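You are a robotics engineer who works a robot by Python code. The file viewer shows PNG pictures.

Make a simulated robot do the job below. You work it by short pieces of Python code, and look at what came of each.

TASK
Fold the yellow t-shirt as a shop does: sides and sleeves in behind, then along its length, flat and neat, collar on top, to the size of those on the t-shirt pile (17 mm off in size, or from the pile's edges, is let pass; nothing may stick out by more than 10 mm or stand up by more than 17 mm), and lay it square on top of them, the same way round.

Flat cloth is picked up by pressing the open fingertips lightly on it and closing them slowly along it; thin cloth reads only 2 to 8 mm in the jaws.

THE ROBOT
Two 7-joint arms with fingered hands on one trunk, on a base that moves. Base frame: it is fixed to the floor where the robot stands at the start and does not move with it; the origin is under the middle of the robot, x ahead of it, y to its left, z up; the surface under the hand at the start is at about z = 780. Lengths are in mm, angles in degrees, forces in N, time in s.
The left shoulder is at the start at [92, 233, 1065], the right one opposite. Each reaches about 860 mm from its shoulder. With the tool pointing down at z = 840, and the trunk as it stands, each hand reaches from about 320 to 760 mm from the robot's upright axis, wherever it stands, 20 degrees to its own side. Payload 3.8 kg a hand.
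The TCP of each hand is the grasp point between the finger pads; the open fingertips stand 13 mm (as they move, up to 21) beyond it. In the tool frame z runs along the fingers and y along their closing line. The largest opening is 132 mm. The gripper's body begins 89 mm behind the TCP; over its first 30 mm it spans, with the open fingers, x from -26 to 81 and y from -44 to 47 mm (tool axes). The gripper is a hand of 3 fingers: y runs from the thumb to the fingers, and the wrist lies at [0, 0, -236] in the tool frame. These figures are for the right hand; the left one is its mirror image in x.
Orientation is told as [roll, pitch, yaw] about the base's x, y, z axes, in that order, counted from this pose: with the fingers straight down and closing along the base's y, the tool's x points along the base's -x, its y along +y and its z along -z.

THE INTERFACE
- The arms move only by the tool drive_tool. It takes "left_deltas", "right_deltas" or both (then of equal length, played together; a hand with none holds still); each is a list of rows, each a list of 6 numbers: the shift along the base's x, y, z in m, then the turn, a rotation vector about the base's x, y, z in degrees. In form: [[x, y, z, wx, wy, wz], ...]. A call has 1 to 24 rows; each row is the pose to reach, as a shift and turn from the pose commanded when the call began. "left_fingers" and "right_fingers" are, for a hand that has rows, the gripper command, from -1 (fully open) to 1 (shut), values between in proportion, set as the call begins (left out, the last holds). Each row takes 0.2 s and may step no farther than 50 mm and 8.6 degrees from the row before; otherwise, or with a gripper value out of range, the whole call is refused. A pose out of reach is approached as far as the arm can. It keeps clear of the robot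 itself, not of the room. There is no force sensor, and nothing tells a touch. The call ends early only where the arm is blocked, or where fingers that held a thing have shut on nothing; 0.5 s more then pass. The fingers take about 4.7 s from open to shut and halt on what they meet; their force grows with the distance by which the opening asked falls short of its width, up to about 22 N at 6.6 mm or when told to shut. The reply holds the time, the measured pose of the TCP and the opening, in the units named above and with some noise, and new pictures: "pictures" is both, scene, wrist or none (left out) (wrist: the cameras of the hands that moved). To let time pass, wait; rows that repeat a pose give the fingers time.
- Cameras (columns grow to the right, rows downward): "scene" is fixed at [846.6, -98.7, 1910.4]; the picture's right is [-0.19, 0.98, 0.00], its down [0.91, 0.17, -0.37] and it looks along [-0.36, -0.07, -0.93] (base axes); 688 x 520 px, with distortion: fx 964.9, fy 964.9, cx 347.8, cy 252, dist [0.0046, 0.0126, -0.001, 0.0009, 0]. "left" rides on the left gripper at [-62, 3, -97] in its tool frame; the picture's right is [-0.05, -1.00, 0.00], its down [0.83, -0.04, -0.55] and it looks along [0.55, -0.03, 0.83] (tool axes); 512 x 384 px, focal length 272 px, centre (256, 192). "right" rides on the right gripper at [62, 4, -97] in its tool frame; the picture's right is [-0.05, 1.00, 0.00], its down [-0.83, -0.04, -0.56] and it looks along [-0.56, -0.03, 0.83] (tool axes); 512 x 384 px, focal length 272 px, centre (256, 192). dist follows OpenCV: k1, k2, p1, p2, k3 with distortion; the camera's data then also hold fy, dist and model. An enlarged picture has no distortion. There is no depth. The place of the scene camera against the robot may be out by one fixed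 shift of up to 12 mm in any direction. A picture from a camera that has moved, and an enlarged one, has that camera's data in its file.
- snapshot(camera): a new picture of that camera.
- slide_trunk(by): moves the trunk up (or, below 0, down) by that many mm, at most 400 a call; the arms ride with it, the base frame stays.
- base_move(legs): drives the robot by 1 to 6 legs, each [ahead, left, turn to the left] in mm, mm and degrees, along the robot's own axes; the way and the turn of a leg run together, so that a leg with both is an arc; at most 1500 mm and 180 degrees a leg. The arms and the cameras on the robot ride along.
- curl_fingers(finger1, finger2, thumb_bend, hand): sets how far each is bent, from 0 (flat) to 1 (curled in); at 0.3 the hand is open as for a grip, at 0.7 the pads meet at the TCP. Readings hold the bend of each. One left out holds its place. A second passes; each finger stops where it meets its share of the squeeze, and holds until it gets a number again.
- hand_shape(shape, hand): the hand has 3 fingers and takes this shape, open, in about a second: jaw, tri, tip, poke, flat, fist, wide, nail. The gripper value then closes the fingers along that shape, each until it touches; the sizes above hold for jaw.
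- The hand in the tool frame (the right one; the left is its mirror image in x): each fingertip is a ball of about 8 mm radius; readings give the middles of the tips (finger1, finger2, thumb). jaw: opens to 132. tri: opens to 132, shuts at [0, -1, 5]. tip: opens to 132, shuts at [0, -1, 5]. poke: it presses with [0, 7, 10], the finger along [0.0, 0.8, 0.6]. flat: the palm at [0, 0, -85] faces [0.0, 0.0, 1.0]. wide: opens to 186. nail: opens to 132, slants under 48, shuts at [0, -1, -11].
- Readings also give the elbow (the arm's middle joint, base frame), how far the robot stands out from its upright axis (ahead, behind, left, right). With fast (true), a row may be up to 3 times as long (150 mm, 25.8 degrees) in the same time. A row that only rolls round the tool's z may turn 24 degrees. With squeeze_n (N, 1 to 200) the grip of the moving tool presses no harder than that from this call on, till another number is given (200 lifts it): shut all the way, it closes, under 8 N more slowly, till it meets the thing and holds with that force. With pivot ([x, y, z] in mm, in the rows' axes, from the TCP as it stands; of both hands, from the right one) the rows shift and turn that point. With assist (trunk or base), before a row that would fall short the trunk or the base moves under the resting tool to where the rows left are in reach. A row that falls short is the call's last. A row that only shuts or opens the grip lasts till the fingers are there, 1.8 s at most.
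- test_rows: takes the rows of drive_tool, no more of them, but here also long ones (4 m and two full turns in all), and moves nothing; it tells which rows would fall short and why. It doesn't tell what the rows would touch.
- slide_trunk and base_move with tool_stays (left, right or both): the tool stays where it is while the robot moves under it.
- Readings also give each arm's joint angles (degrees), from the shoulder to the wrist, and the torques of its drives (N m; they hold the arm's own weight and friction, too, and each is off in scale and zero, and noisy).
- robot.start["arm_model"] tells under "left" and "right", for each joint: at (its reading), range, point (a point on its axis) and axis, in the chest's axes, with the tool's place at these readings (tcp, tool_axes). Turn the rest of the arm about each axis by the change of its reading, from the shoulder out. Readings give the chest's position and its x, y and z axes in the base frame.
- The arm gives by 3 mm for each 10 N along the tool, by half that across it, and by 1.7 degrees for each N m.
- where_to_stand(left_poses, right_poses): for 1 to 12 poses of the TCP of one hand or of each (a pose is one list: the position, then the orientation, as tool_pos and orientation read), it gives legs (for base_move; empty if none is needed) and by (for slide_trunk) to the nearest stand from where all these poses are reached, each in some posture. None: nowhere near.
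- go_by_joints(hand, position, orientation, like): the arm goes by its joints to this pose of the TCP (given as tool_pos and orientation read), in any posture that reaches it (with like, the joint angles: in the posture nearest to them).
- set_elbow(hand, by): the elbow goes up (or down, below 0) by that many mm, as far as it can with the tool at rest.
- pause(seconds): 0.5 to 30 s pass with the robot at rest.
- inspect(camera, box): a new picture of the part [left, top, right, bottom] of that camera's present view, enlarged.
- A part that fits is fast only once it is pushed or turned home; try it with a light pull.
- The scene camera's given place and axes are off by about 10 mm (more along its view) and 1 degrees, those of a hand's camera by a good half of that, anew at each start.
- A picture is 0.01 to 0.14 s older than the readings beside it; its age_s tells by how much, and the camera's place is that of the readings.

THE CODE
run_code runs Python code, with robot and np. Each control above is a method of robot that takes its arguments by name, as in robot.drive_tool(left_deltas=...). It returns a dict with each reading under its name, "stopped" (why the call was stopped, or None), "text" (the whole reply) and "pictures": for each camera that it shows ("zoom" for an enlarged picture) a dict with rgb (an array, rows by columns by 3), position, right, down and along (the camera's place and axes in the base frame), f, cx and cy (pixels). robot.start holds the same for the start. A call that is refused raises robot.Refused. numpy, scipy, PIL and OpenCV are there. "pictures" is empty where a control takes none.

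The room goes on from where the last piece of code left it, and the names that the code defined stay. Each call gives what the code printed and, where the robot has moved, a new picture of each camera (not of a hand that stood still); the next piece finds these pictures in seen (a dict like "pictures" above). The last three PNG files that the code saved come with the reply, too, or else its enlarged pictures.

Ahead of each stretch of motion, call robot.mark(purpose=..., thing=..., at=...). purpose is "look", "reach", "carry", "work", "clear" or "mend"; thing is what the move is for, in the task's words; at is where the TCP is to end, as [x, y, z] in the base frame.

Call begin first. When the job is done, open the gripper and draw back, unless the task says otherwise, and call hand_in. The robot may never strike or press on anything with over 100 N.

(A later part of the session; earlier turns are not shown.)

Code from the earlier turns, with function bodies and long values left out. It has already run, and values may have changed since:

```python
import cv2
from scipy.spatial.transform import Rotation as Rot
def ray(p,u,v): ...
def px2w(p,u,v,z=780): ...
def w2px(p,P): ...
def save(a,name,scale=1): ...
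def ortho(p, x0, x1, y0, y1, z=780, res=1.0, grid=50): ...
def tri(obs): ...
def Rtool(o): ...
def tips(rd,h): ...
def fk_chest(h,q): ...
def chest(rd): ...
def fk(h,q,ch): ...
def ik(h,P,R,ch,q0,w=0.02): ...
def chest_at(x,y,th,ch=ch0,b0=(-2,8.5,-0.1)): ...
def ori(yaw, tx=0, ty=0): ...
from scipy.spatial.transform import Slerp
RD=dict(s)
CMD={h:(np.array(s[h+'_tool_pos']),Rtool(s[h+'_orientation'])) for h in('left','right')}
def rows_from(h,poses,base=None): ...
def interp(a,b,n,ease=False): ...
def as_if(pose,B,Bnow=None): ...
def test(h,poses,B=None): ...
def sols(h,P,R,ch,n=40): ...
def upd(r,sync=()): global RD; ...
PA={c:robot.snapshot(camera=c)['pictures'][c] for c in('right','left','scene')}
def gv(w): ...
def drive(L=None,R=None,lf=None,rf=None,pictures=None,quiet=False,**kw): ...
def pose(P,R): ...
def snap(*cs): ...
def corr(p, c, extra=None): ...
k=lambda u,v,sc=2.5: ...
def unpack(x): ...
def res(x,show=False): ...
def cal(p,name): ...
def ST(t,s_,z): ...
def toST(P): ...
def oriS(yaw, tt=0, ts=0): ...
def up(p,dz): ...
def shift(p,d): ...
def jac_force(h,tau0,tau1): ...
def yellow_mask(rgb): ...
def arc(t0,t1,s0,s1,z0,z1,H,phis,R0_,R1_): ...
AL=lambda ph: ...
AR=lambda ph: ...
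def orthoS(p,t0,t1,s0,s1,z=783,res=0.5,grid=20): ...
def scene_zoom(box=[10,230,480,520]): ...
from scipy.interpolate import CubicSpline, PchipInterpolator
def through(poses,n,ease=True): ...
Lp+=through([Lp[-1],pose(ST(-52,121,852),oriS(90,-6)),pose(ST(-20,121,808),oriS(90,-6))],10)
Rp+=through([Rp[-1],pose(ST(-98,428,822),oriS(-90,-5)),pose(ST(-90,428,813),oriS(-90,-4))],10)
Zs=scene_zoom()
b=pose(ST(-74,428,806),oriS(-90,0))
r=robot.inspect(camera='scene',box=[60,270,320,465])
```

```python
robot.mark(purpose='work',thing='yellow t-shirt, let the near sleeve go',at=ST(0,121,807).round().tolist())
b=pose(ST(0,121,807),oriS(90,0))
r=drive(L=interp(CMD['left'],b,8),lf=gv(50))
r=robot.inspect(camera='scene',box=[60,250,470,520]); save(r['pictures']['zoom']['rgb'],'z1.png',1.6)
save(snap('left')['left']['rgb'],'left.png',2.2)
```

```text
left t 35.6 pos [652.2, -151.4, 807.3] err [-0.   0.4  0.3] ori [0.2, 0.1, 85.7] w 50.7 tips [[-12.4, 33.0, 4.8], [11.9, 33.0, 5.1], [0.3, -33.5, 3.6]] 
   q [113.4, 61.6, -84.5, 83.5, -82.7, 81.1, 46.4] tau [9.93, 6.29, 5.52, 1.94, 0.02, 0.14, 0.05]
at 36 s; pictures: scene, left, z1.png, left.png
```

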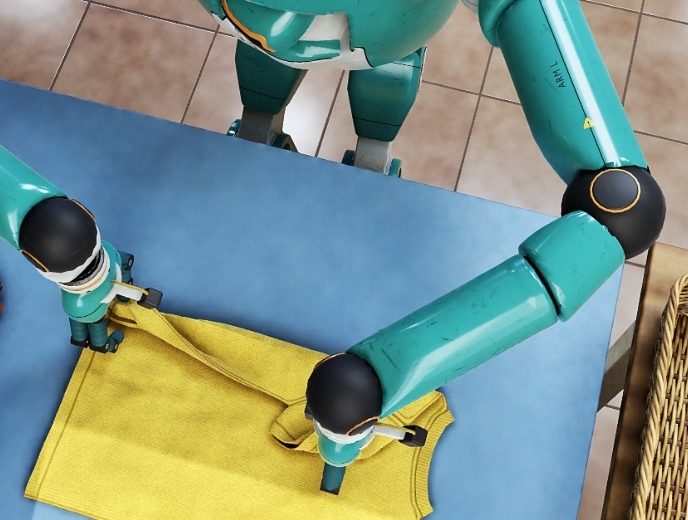

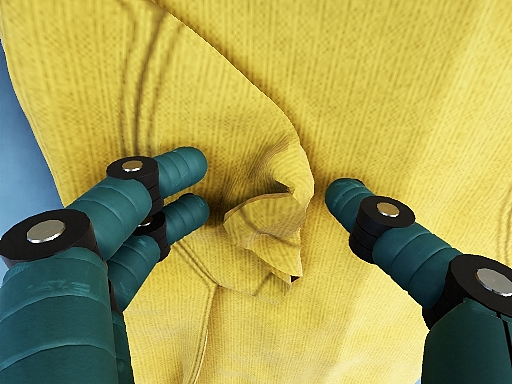

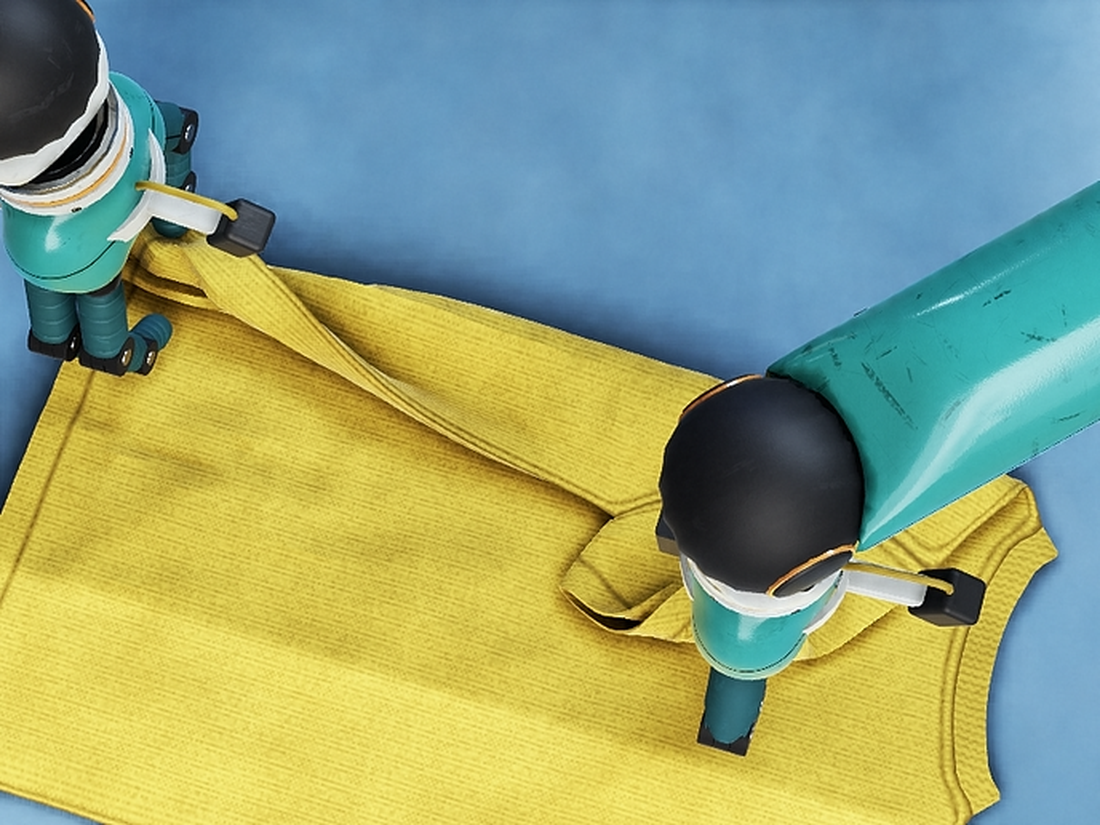

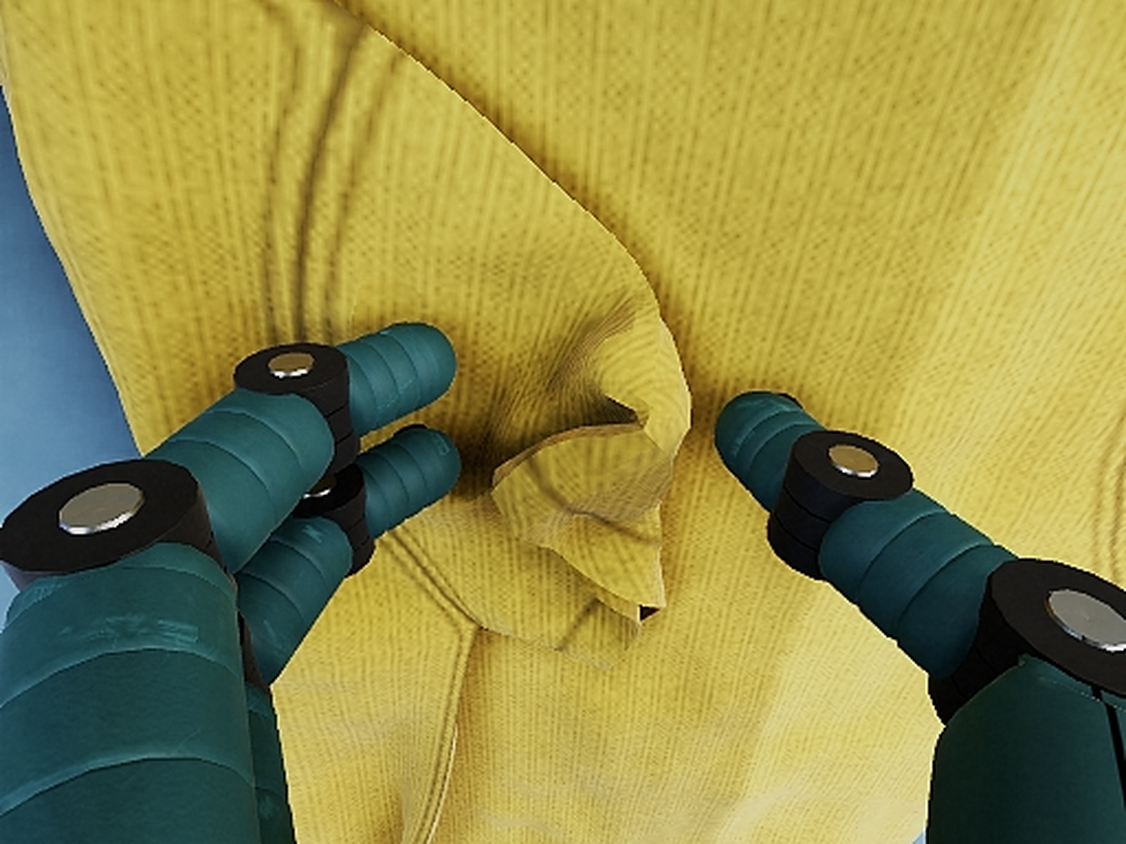

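```python
robot.mark(purpose='work',thing='yellow t-shirt, stroke the sleeve flat',at=ST(85,130,830).round().tolist())
R_=oriS(90,0)
Lp=through([CMD['left'],pose(ST(14,128,803),R_),pose(ST(45,130,803),R_),pose(ST(80,128,805),R_),pose(ST(96,126,830),oriS(90,3))],12)
print(test('left',Lp))
r=drive(L=Lp)
r=robot.inspect(camera='scene',box=[60,250,470,520]); save(r['pictures']['zoom']['rgb'],'z1.png',1.6)
save(snap('left')['left']['rgb'],'left.png',2.2)
```

```text
every row is in reach
left fingertips at the last pose, as now bent (base frame): [[715.0, -149.0, 824.0], [714.0, -173.0, 823.0], [781.0, -166.0, 828.0]]
left t 38.5 pos [747.7, -163.9, 830.3] err [0.1 0.  0.3] ori [-2.9, -0.1, 85.7] w 50.7 tips [[-12.4, 33.0, 4.8], [11.9, 33.0, 5.1], [0.3, -33.5, 3.6]] 
   q [116.5, 46.6, -83.3, 50.8, -83.0, 84.1, 29.5] tau [12.23, 6.69, 4.57, 1.17, 0.07, 0.12, -0.08]
at 38 s; pictures: scene, left, z1.png, left.png
```

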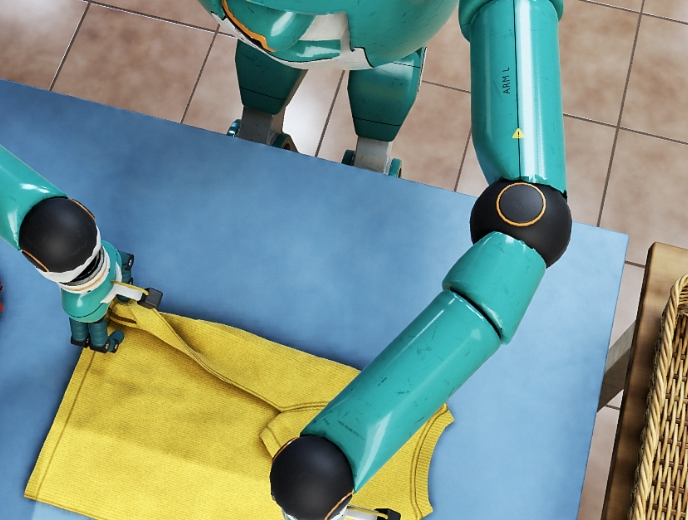

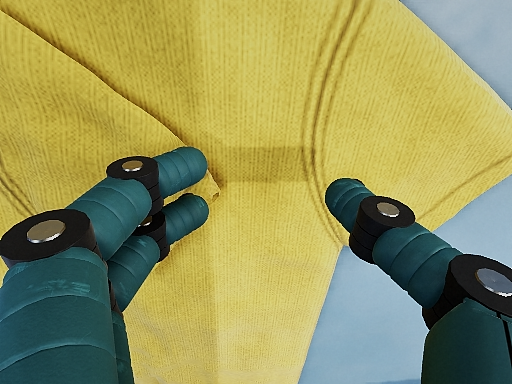

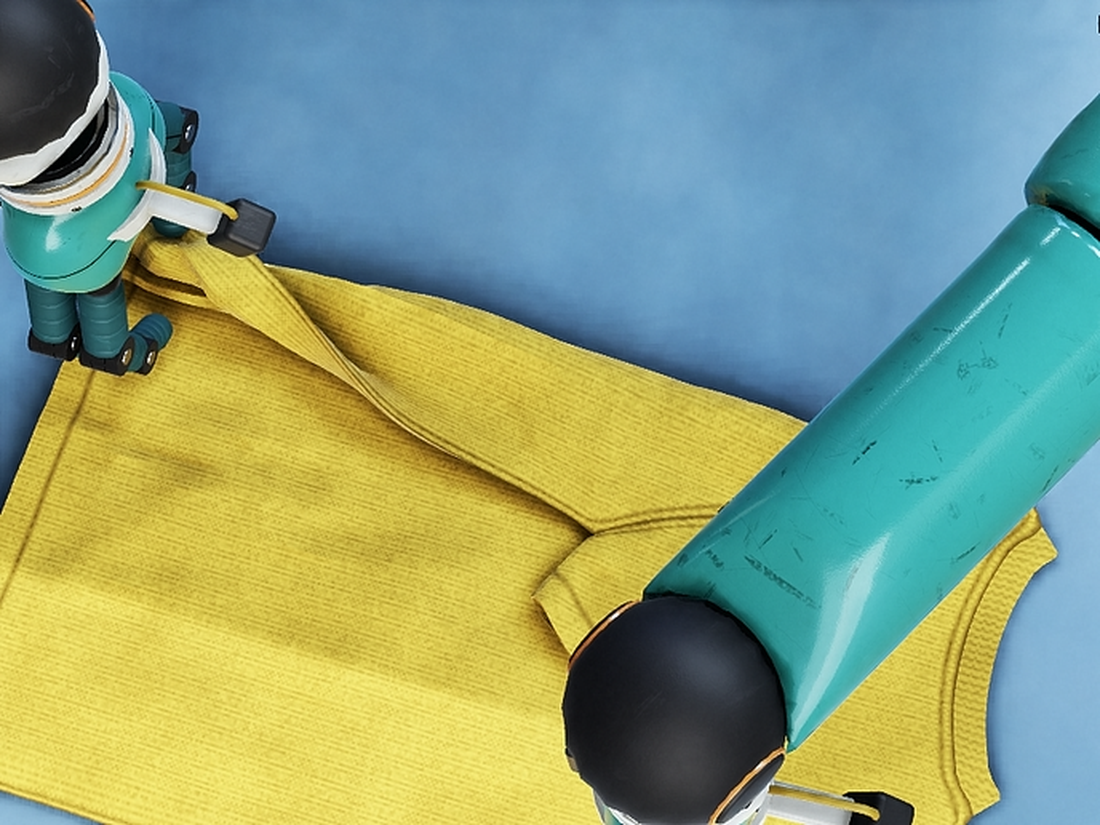

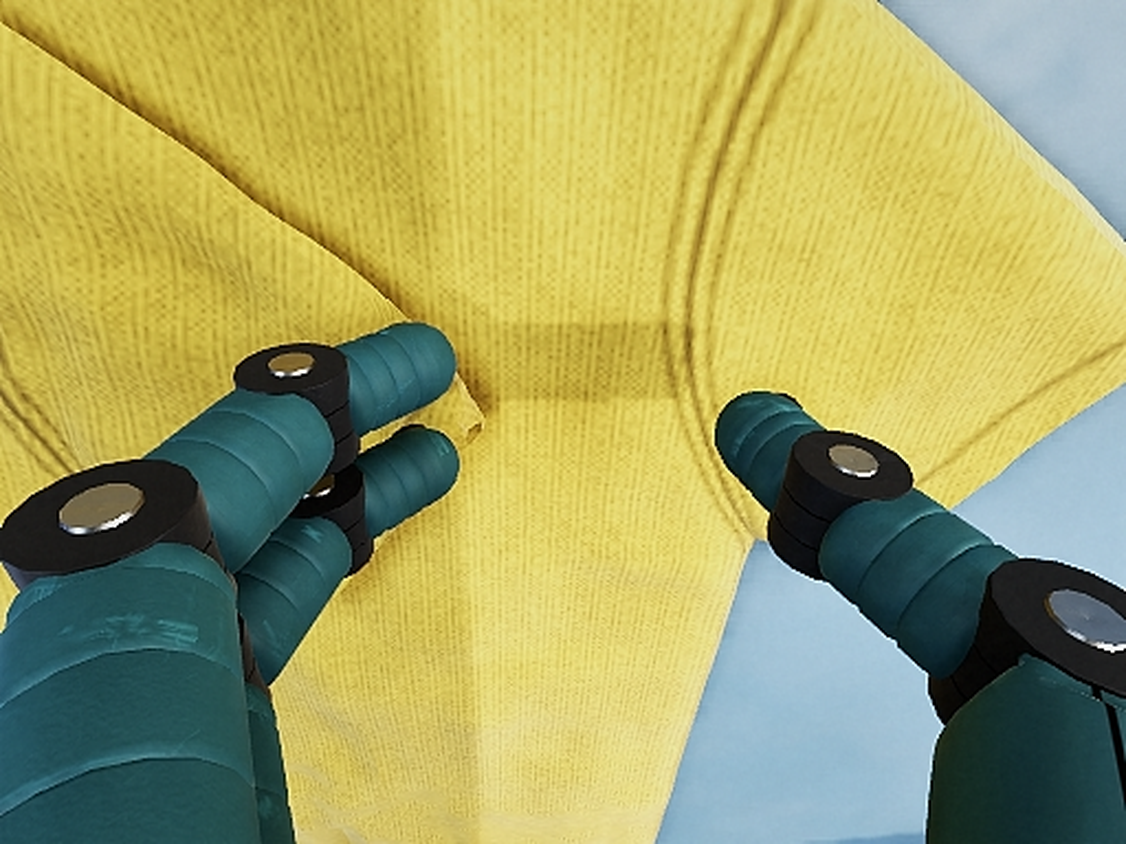

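```python
PF=dict(seen)
robot.mark(purpose='mend',thing='yellow t-shirt, open the pleat at the hem',at=ST(-140,432,801).round().tolist())
R_=oriS(-90,0)
Rp=through([CMD['right'],pose(ST(-90,430,801),R_),pose(ST(-118,432,801),R_)],8)
r=drive(R=Rp)
r=robot.inspect(camera='scene',box=[60,240,320,435]); save(r['pictures']['zoom']['rgb'],'z1.png',1.6)
save(snap('right')['right']['rgb'],'right.png',2.2)
```

```text
right t 40.3 pos [510.9, -453.2, 801.3] err [-0.3 -0.2  0.3] ori [0.1, 0.1, -94.4] w 35.6 tips [[12.1, 25.7, 5.3], [-12.0, 24.6, 4.4], [0.0, -25.9, 3.8]] 
   q [110.6, 58.1, -78.5, 110.2, 90.7, -83.4, 76.9] tau [17.16, 6.39, 6.32, -0.65, 0.03, -0.02, 0.02]
at 40 s; pictures: scene, right, z1.png, right.png
```

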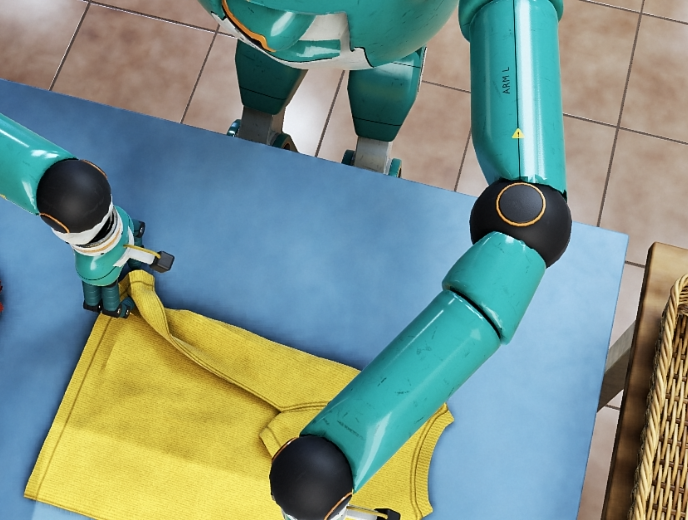

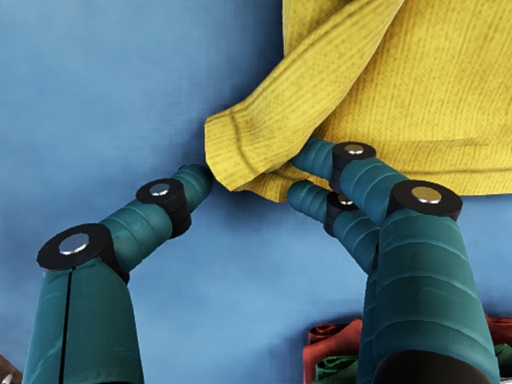

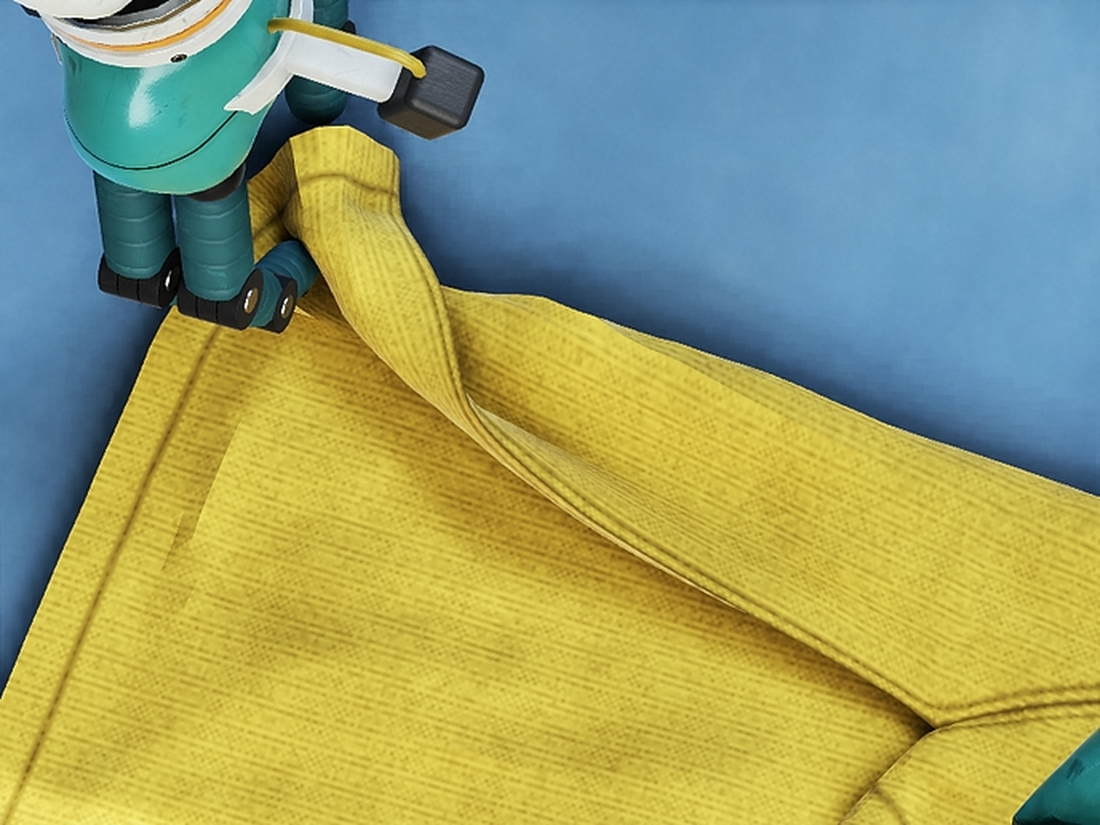

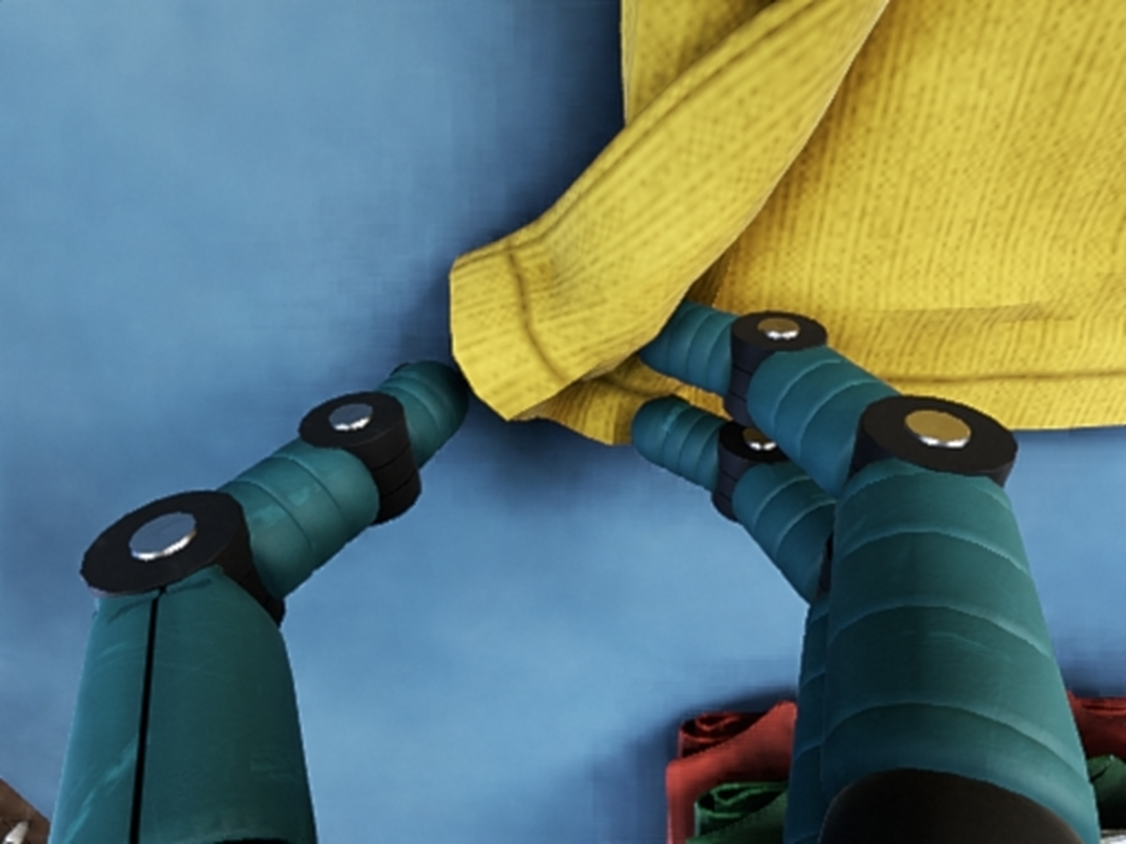

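```python
Zz=cal(r['pictures']['zoom'],'scene'); Rn=cal(snap('right')['right'],'right')
def triS(obs):
    X,res_=tri(obs); return np.r_[toST(X),X[2]].round(1),[a.tolist() for a in res_]
print('seam end',triS([(Zz,*k(398,152,1.6)),(Rn,*k(452,262,2.2))]))
print('hem bend',triS([(Zz,*k(292,136,1.6)),(Rn,*k(510,420,2.2))]))
print('stitch at seam',triS([(Zz,*k(397,195,1.6)),(Rn,*k(512,245,2.2))]))
print('cross',triS([(Zz,*k(440,287,1.6)),(Rn,*k(640,115,2.2))]))
print([np.r_[toST(p),p[2]].round(0) for p in tips(RD,'right')])
```

```text
seam end (array([-143.1,  415.9,  755.6]), [[2.5, 1.7], [-0.4, 2.6]])
hem bend (array([-127.6,  436.4,  797. ]), [[0.0, 0.1], [-0.1, 0.1]])
stitch at seam (array([-125.5,  406.9,  772.6]), [[2.1, 0.8], [0.1, 2.2]])
cross (array([-98.6, 380.7, 786.9]), [[2.9, -0.1], [1.2, 3.4]])
[array([-93., 420., 796.]), array([-94., 444., 797.]), array([-144.,  432.,  797.])]
at 40 s; pictures: none, as the robot has not moved
```

```python
def at_tip(tip,R,tool): return pose(np.array(tip)-R@np.array(tool,float),R)
TH70=[0,-43,3.7]
Rk=oriS(-105,16)
Rp=through([CMD['right'],at_tip(ST(-152,432,806),oriS(-92,6),[0,-36,3.7]),at_tip(ST(-140,405,835),oriS(-98,12),TH70),at_tip(ST(-92,338,828),Rk,TH70),at_tip(ST(-84,332,809),Rk,TH70)],15)
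print(test('right',Rp))
robot.mark(purpose='mend',thing='yellow t-shirt, stroke the flap over at the hem',at=Rp[-1][0].round().tolist())
r=drive(R=Rp,rf=gv(70))
r=robot.inspect(camera='scene',box=[60,240,320,435]); save(r['pictures']['zoom']['rgb'],'z1.png',1.6); Zz=cal(r['pictures']['zoom'],'scene')
Rn2=cal(snap('right')['right'],'right'); save(Rn2['rgb'],'right.png',2.2)
print([np.r_[toST(p),p[2]].round(0) for p in tips(RD,'right')])
```

```text
every row is in reach
right fingertips at the last pose, as now bent (base frame): [[618.0, -367.0, 827.0], [611.0, -390.0, 825.0], [568.0, -361.0, 813.0]]
right t 43.8 pos [591.1, -369.9, 824.1] err [ 0.5 -0.   0.1] ori [15.7, 4.0, -108.9] w 69.4 tips [[11.7, 42.9, 4.5], [-11.5, 42.5, 4.7], [-0.2, -44.3, 4.0]] 
   q [116.9, 43.4, -80.7, 99.2, 76.9, -82.0, 98.3] tau [18.96, 5.66, 6.05, -0.83, -0.19, 0.08, 0.01]
[array([ -1., 343., 832.]), array([ -7., 365., 830.]), array([-85., 332., 808.])]
at 44 s; pictures: scene, right, z1.png, right.png
```

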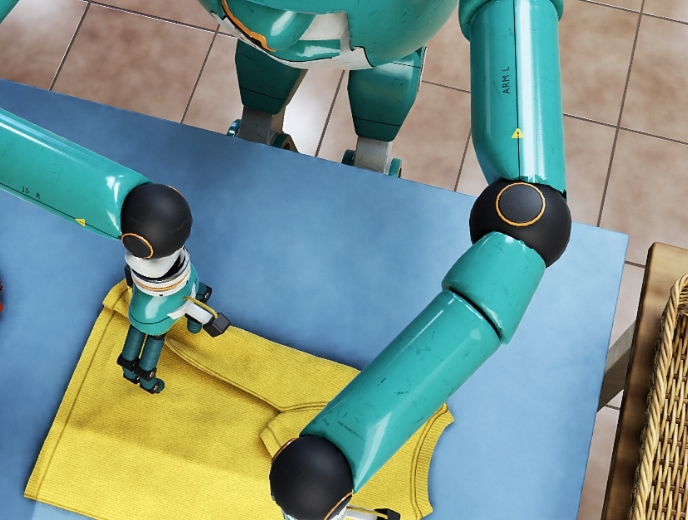

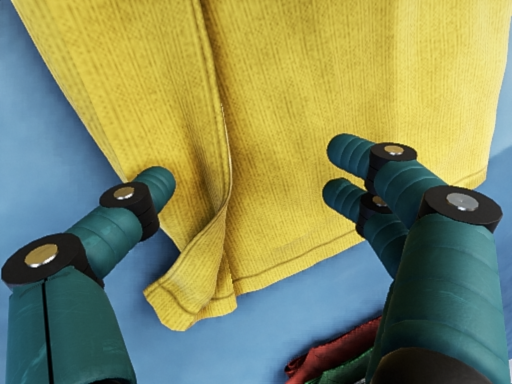

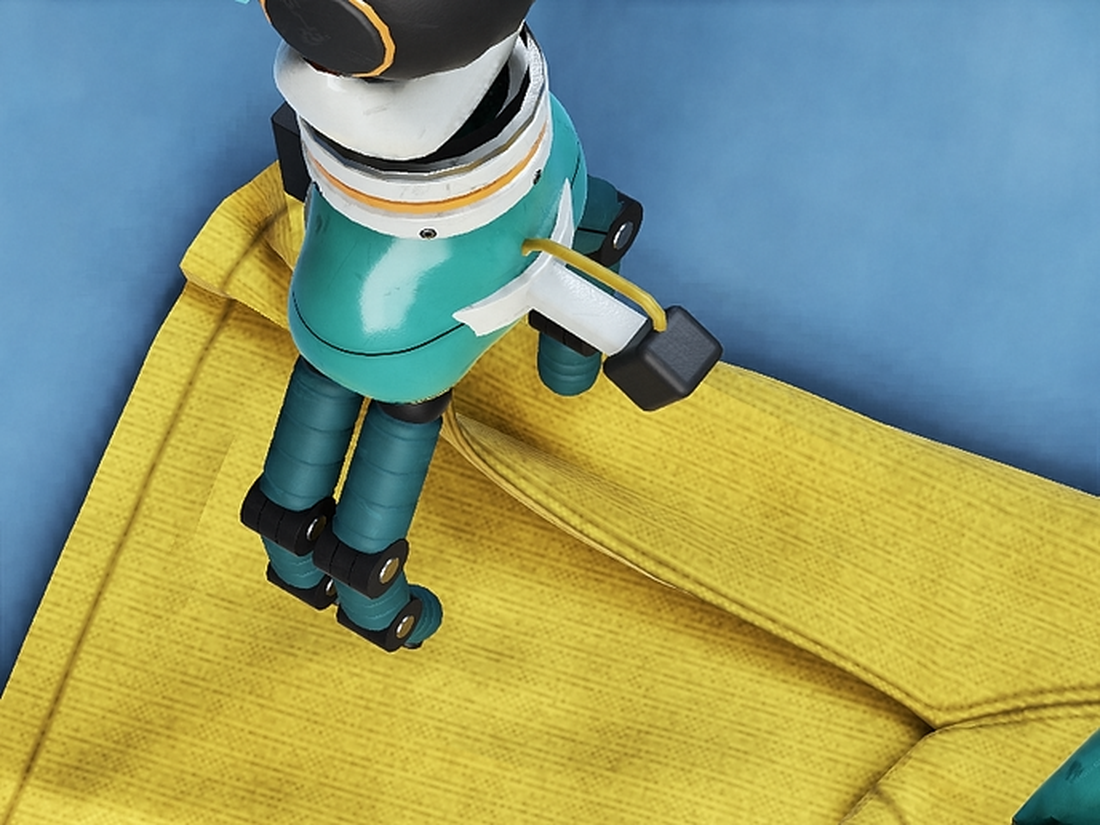

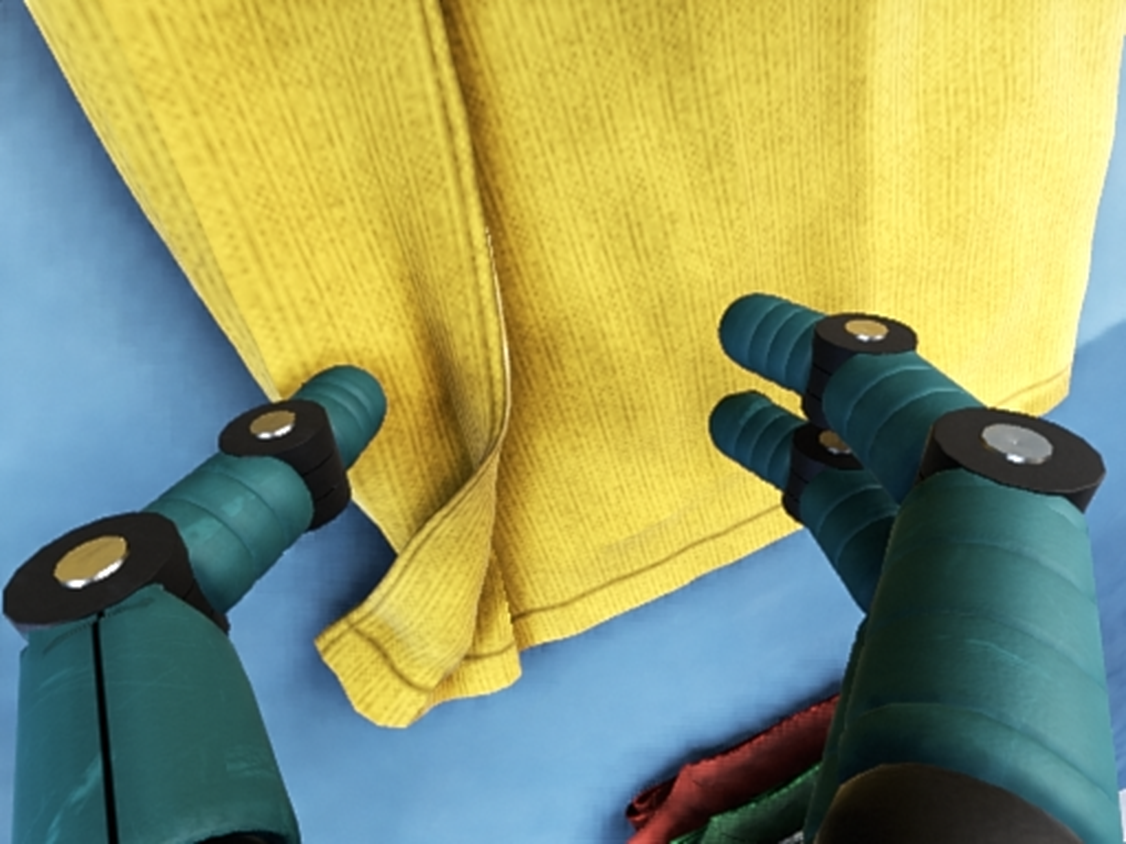

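```python
TH70=[0,-44.3,4]
Rp=through([CMD['right'],at_tip(ST(-76,358,802),Rk,TH70),at_tip(ST(-68,385,801),Rk,TH70),at_tip(ST(-58,412,801),Rk,TH70)],9)
r=drive(R=Rp)
r=robot.inspect(camera='scene',box=[40,250,300,445]); save(r['pictures']['zoom']['rgb'],'z1.png',1.6); Zz=cal(r['pictures']['zoom'],'scene')
Rn2=cal(snap('right')['right'],'right'); save(Rn2['rgb'],'right.png',2.2)
```

```text
right t 46.1 pos [611.4, -452.0, 816.8] err [-0.2  0.   0.2] ori [15.7, 4.1, -108.8] w 69.4 tips [[11.7, 42.9, 4.5], [-11.5, 42.5, 4.7], [-0.2, -44.3, 4.0]] 
   q [112.5, 54.6, -79.5, 101.2, 76.7, -78.9, 89.0] tau [19.18, 5.54, 6.21, -1.44, -0.19, -0.02, -0.05]
at 46 s; pictures: scene, right, z1.png, right.png
```

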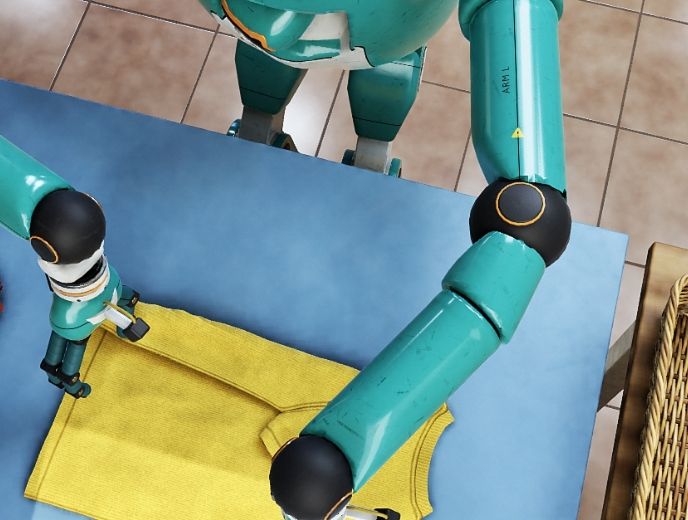

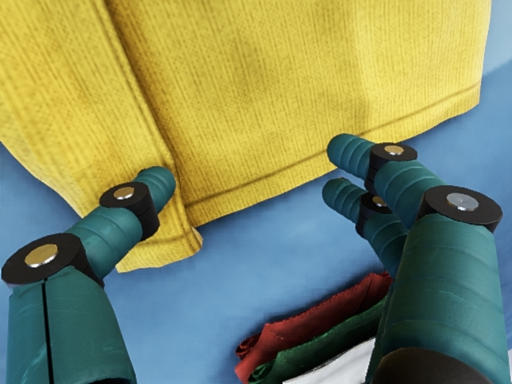

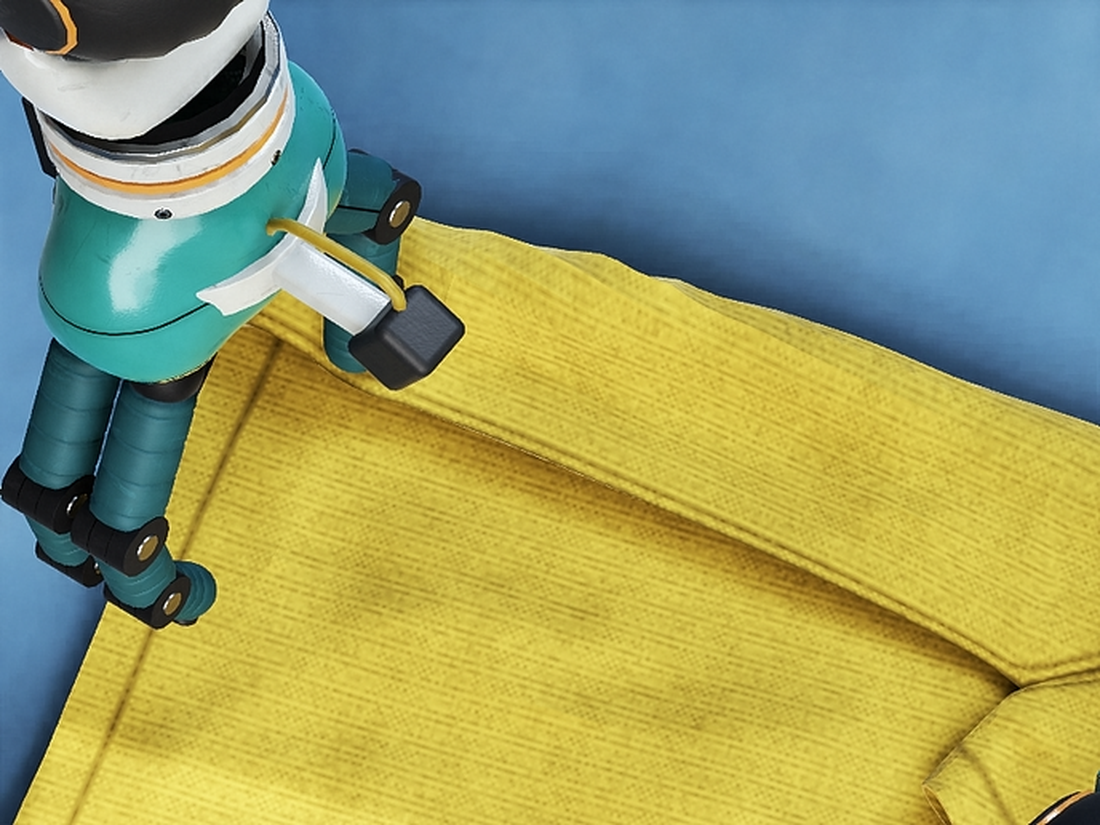

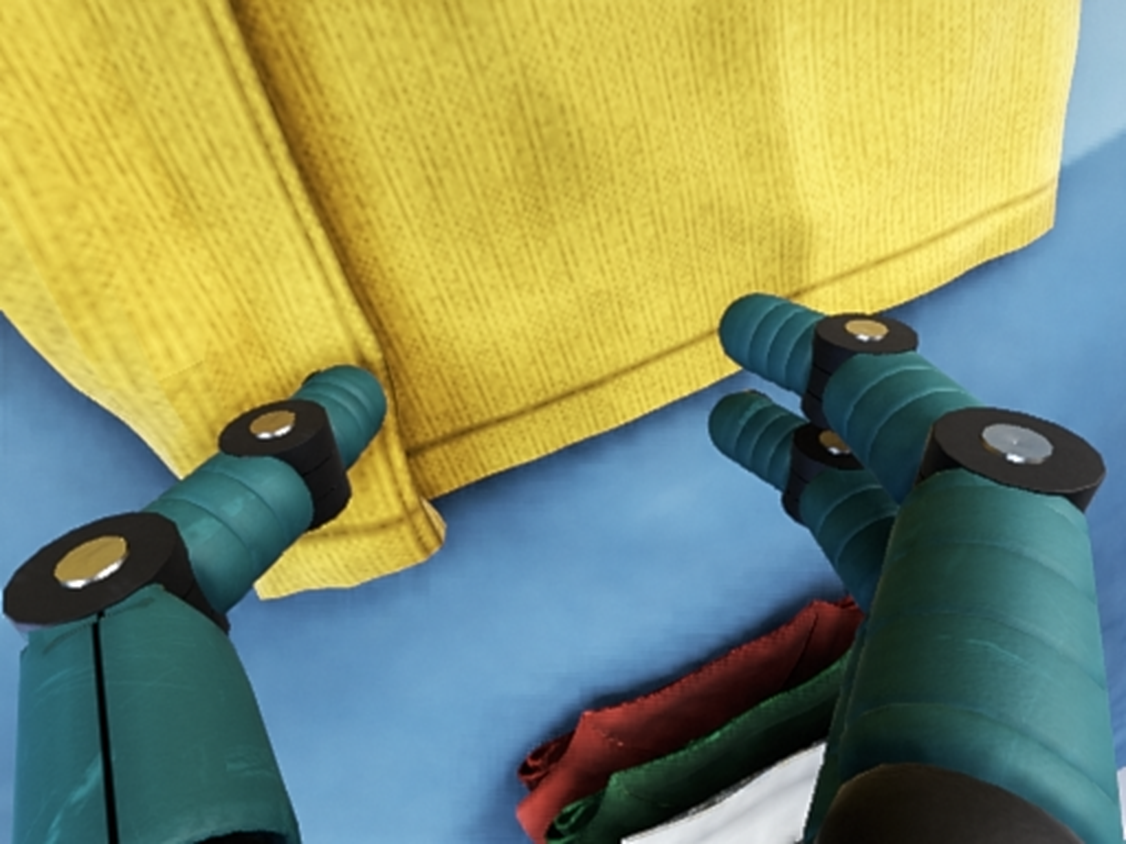

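```python
Zs=scene_zoom(); save(orthoS(Zs,-180,180,-30,490,res=0.42,z=790),'o_scene.png')
save(orthoS(Rn2,-150,50,330,500,res=0.3,z=792),'o_right.png')
```

```text
at 46 s; pictures: o_scene.png, o_right.png
```

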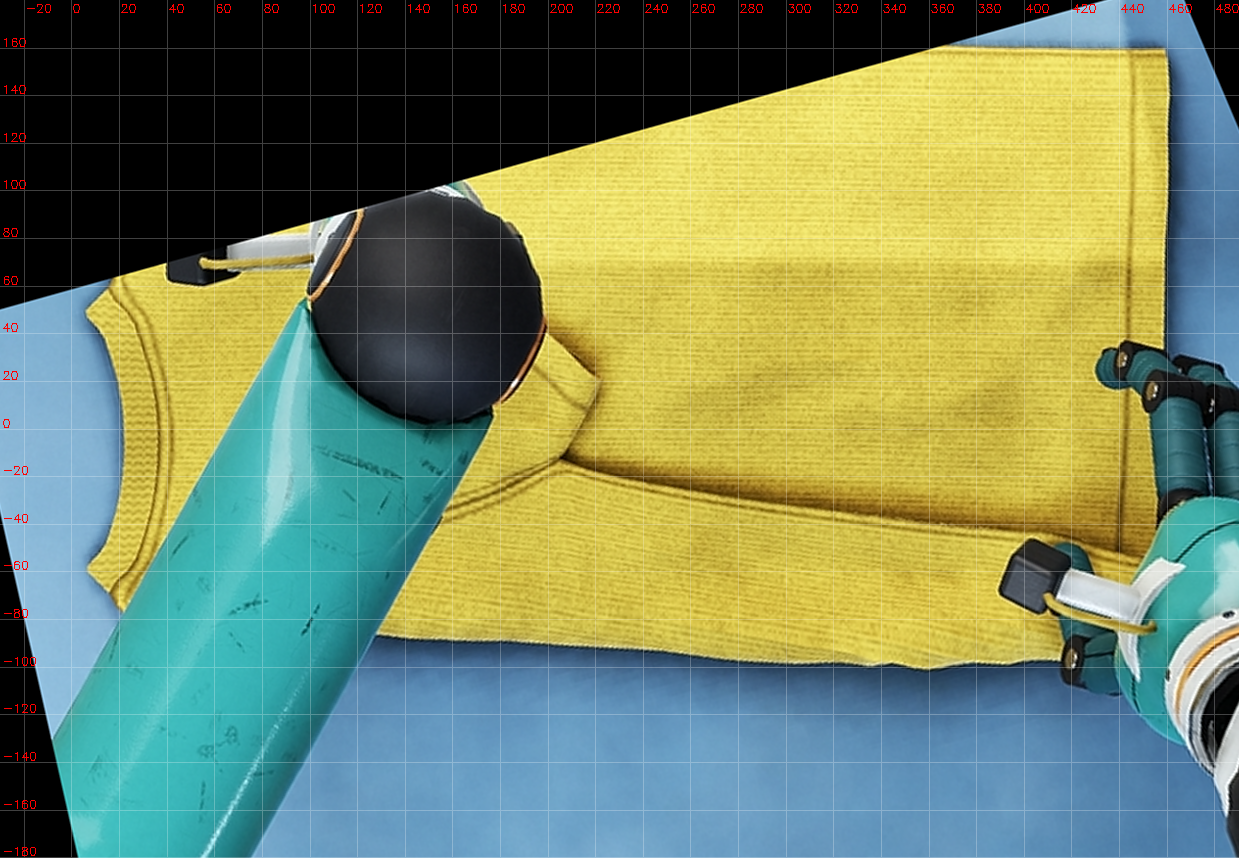

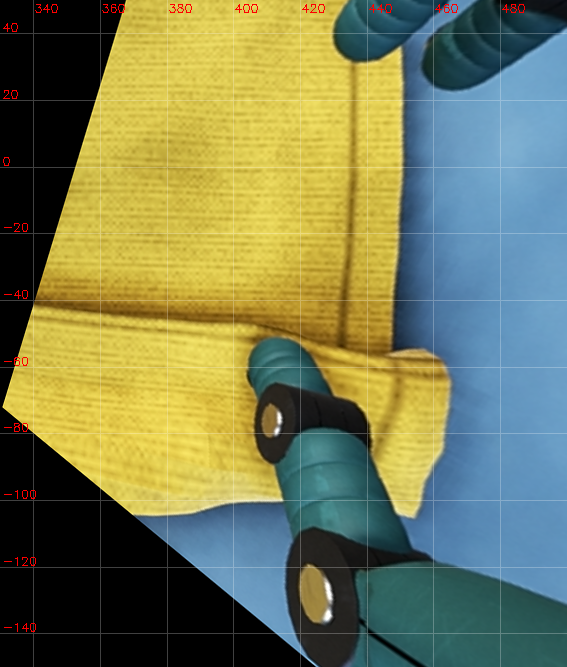

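```python
Rp=through([CMD['right'],at_tip(ST(-58,414,795),Rk,TH70),at_tip(ST(-33,416,794.5),Rk,TH70)],8)
r=drive(R=Rp)
Zs=scene_zoom(); save(orthoS(Zs,-180,180,-30,490,res=0.42,z=788),'o_scene.png')
Rn2=cal(snap('right')['right'],'right'); save(Rn2['rgb'],'right.png',2.2)
```

```text
right t 48.1 pos [635.8, -457.8, 810.2] err [-0.5  0.1  0.1] ori [15.6, 4.0, -108.8] w 69.4 tips [[11.7, 42.9, 4.5], [-11.5, 42.5, 4.7], [-0.2, -44.3, 4.0]] 
   q [112.5, 53.1, -80.4, 95.1, 77.2, -77.1, 84.5] tau [19.46, 5.85, 6.12, -1.06, -0.25, 0.02, 0.0]
at 48 s; pictures: scene, right, o_scene.png, right.png
```

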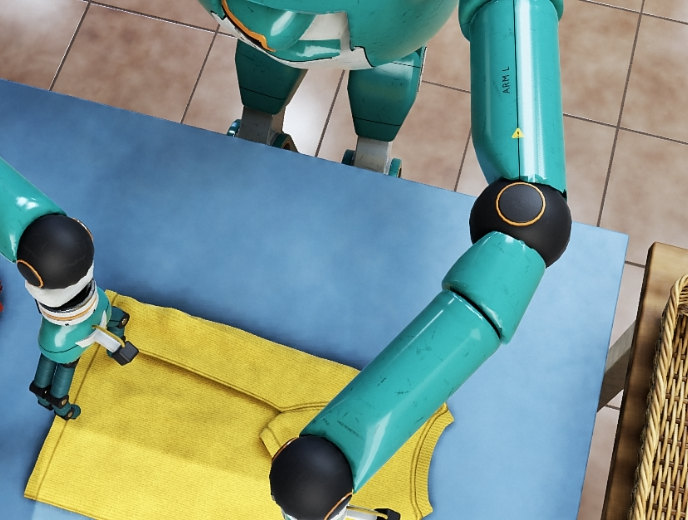

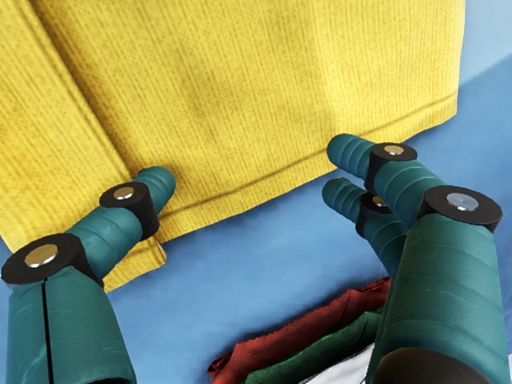

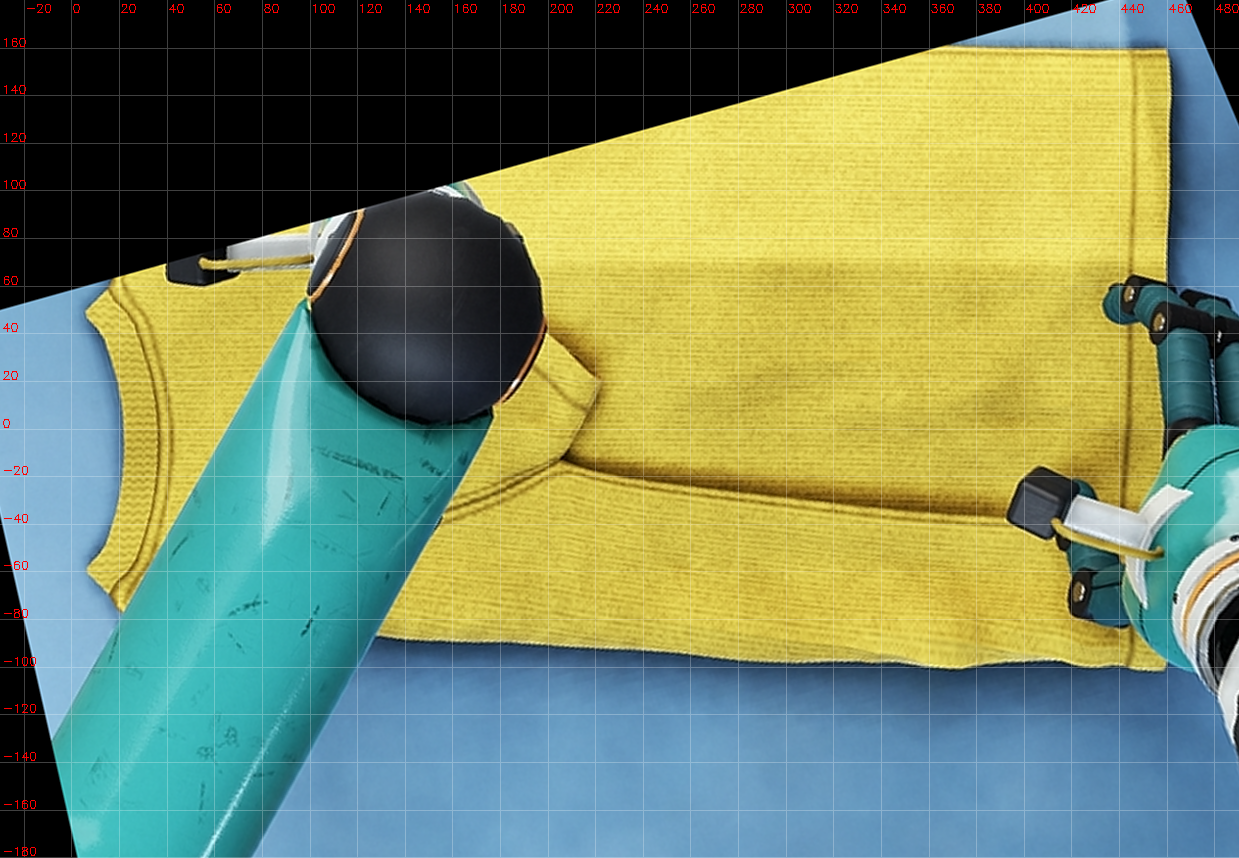

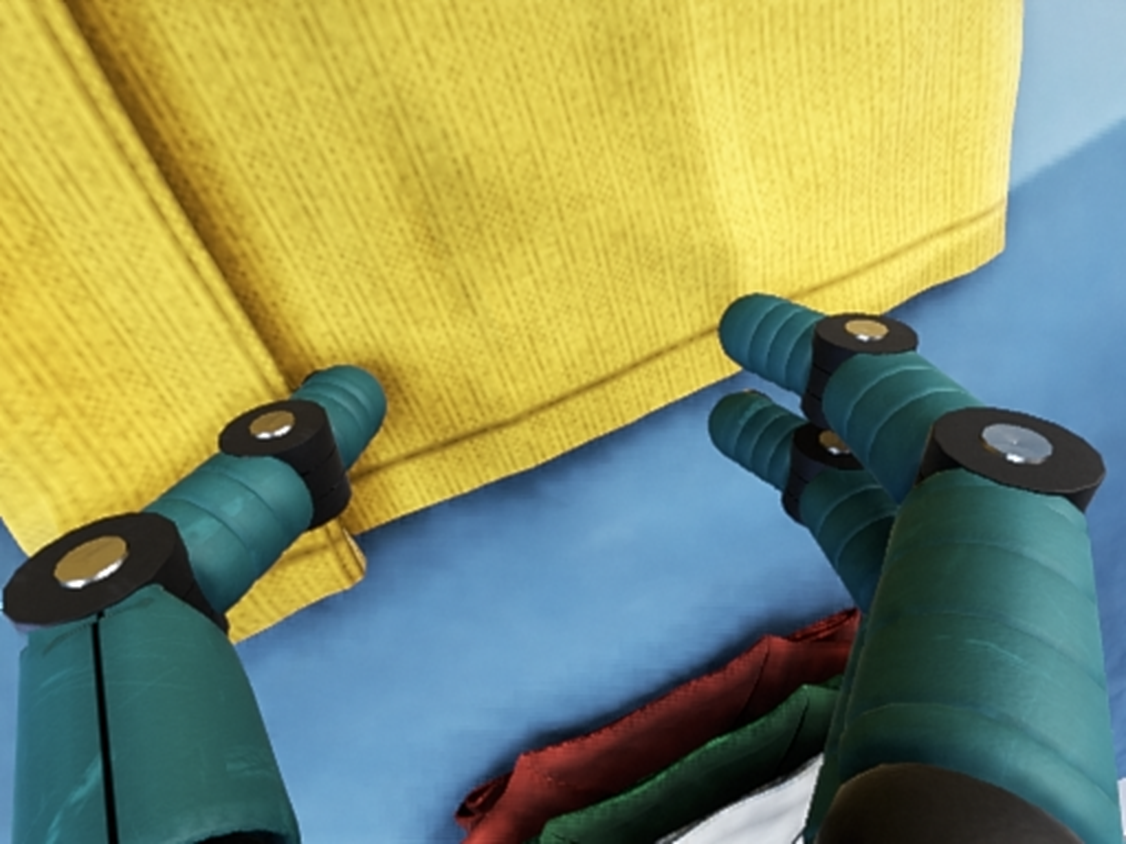

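```python
r=robot.inspect(camera='scene',box=[170,0,470,190]); ZB=cal(r['pictures']['zoom'],'scene'); save(ZB['rgb'],'z1.png',1.8)
a=cv2.resize(PA['left']['rgb'][220:384,110:370],None,fx=4.5,fy=4.5,interpolation=cv2.INTER_CUBIC); save(a,'z2.png')
save(orthoS(cal(PF['left'],'left'),0,300,0,300,z=782,res=0.35),'z3.png')
print(RD['chest position'],toST(RD['chest position']),toST([RD['robot x, y, heading'][0],RD['robot x, y, heading'][1]]),toST([318.9,149.5]))
```

```text
[90.5, -315.7, 1053.9] [-547.85432856  326.59674627] [-591.54154082  327.07370039] [-354.97734778 -154.41891905]
at 48 s; pictures: z1.png, z2.png, z3.png
```

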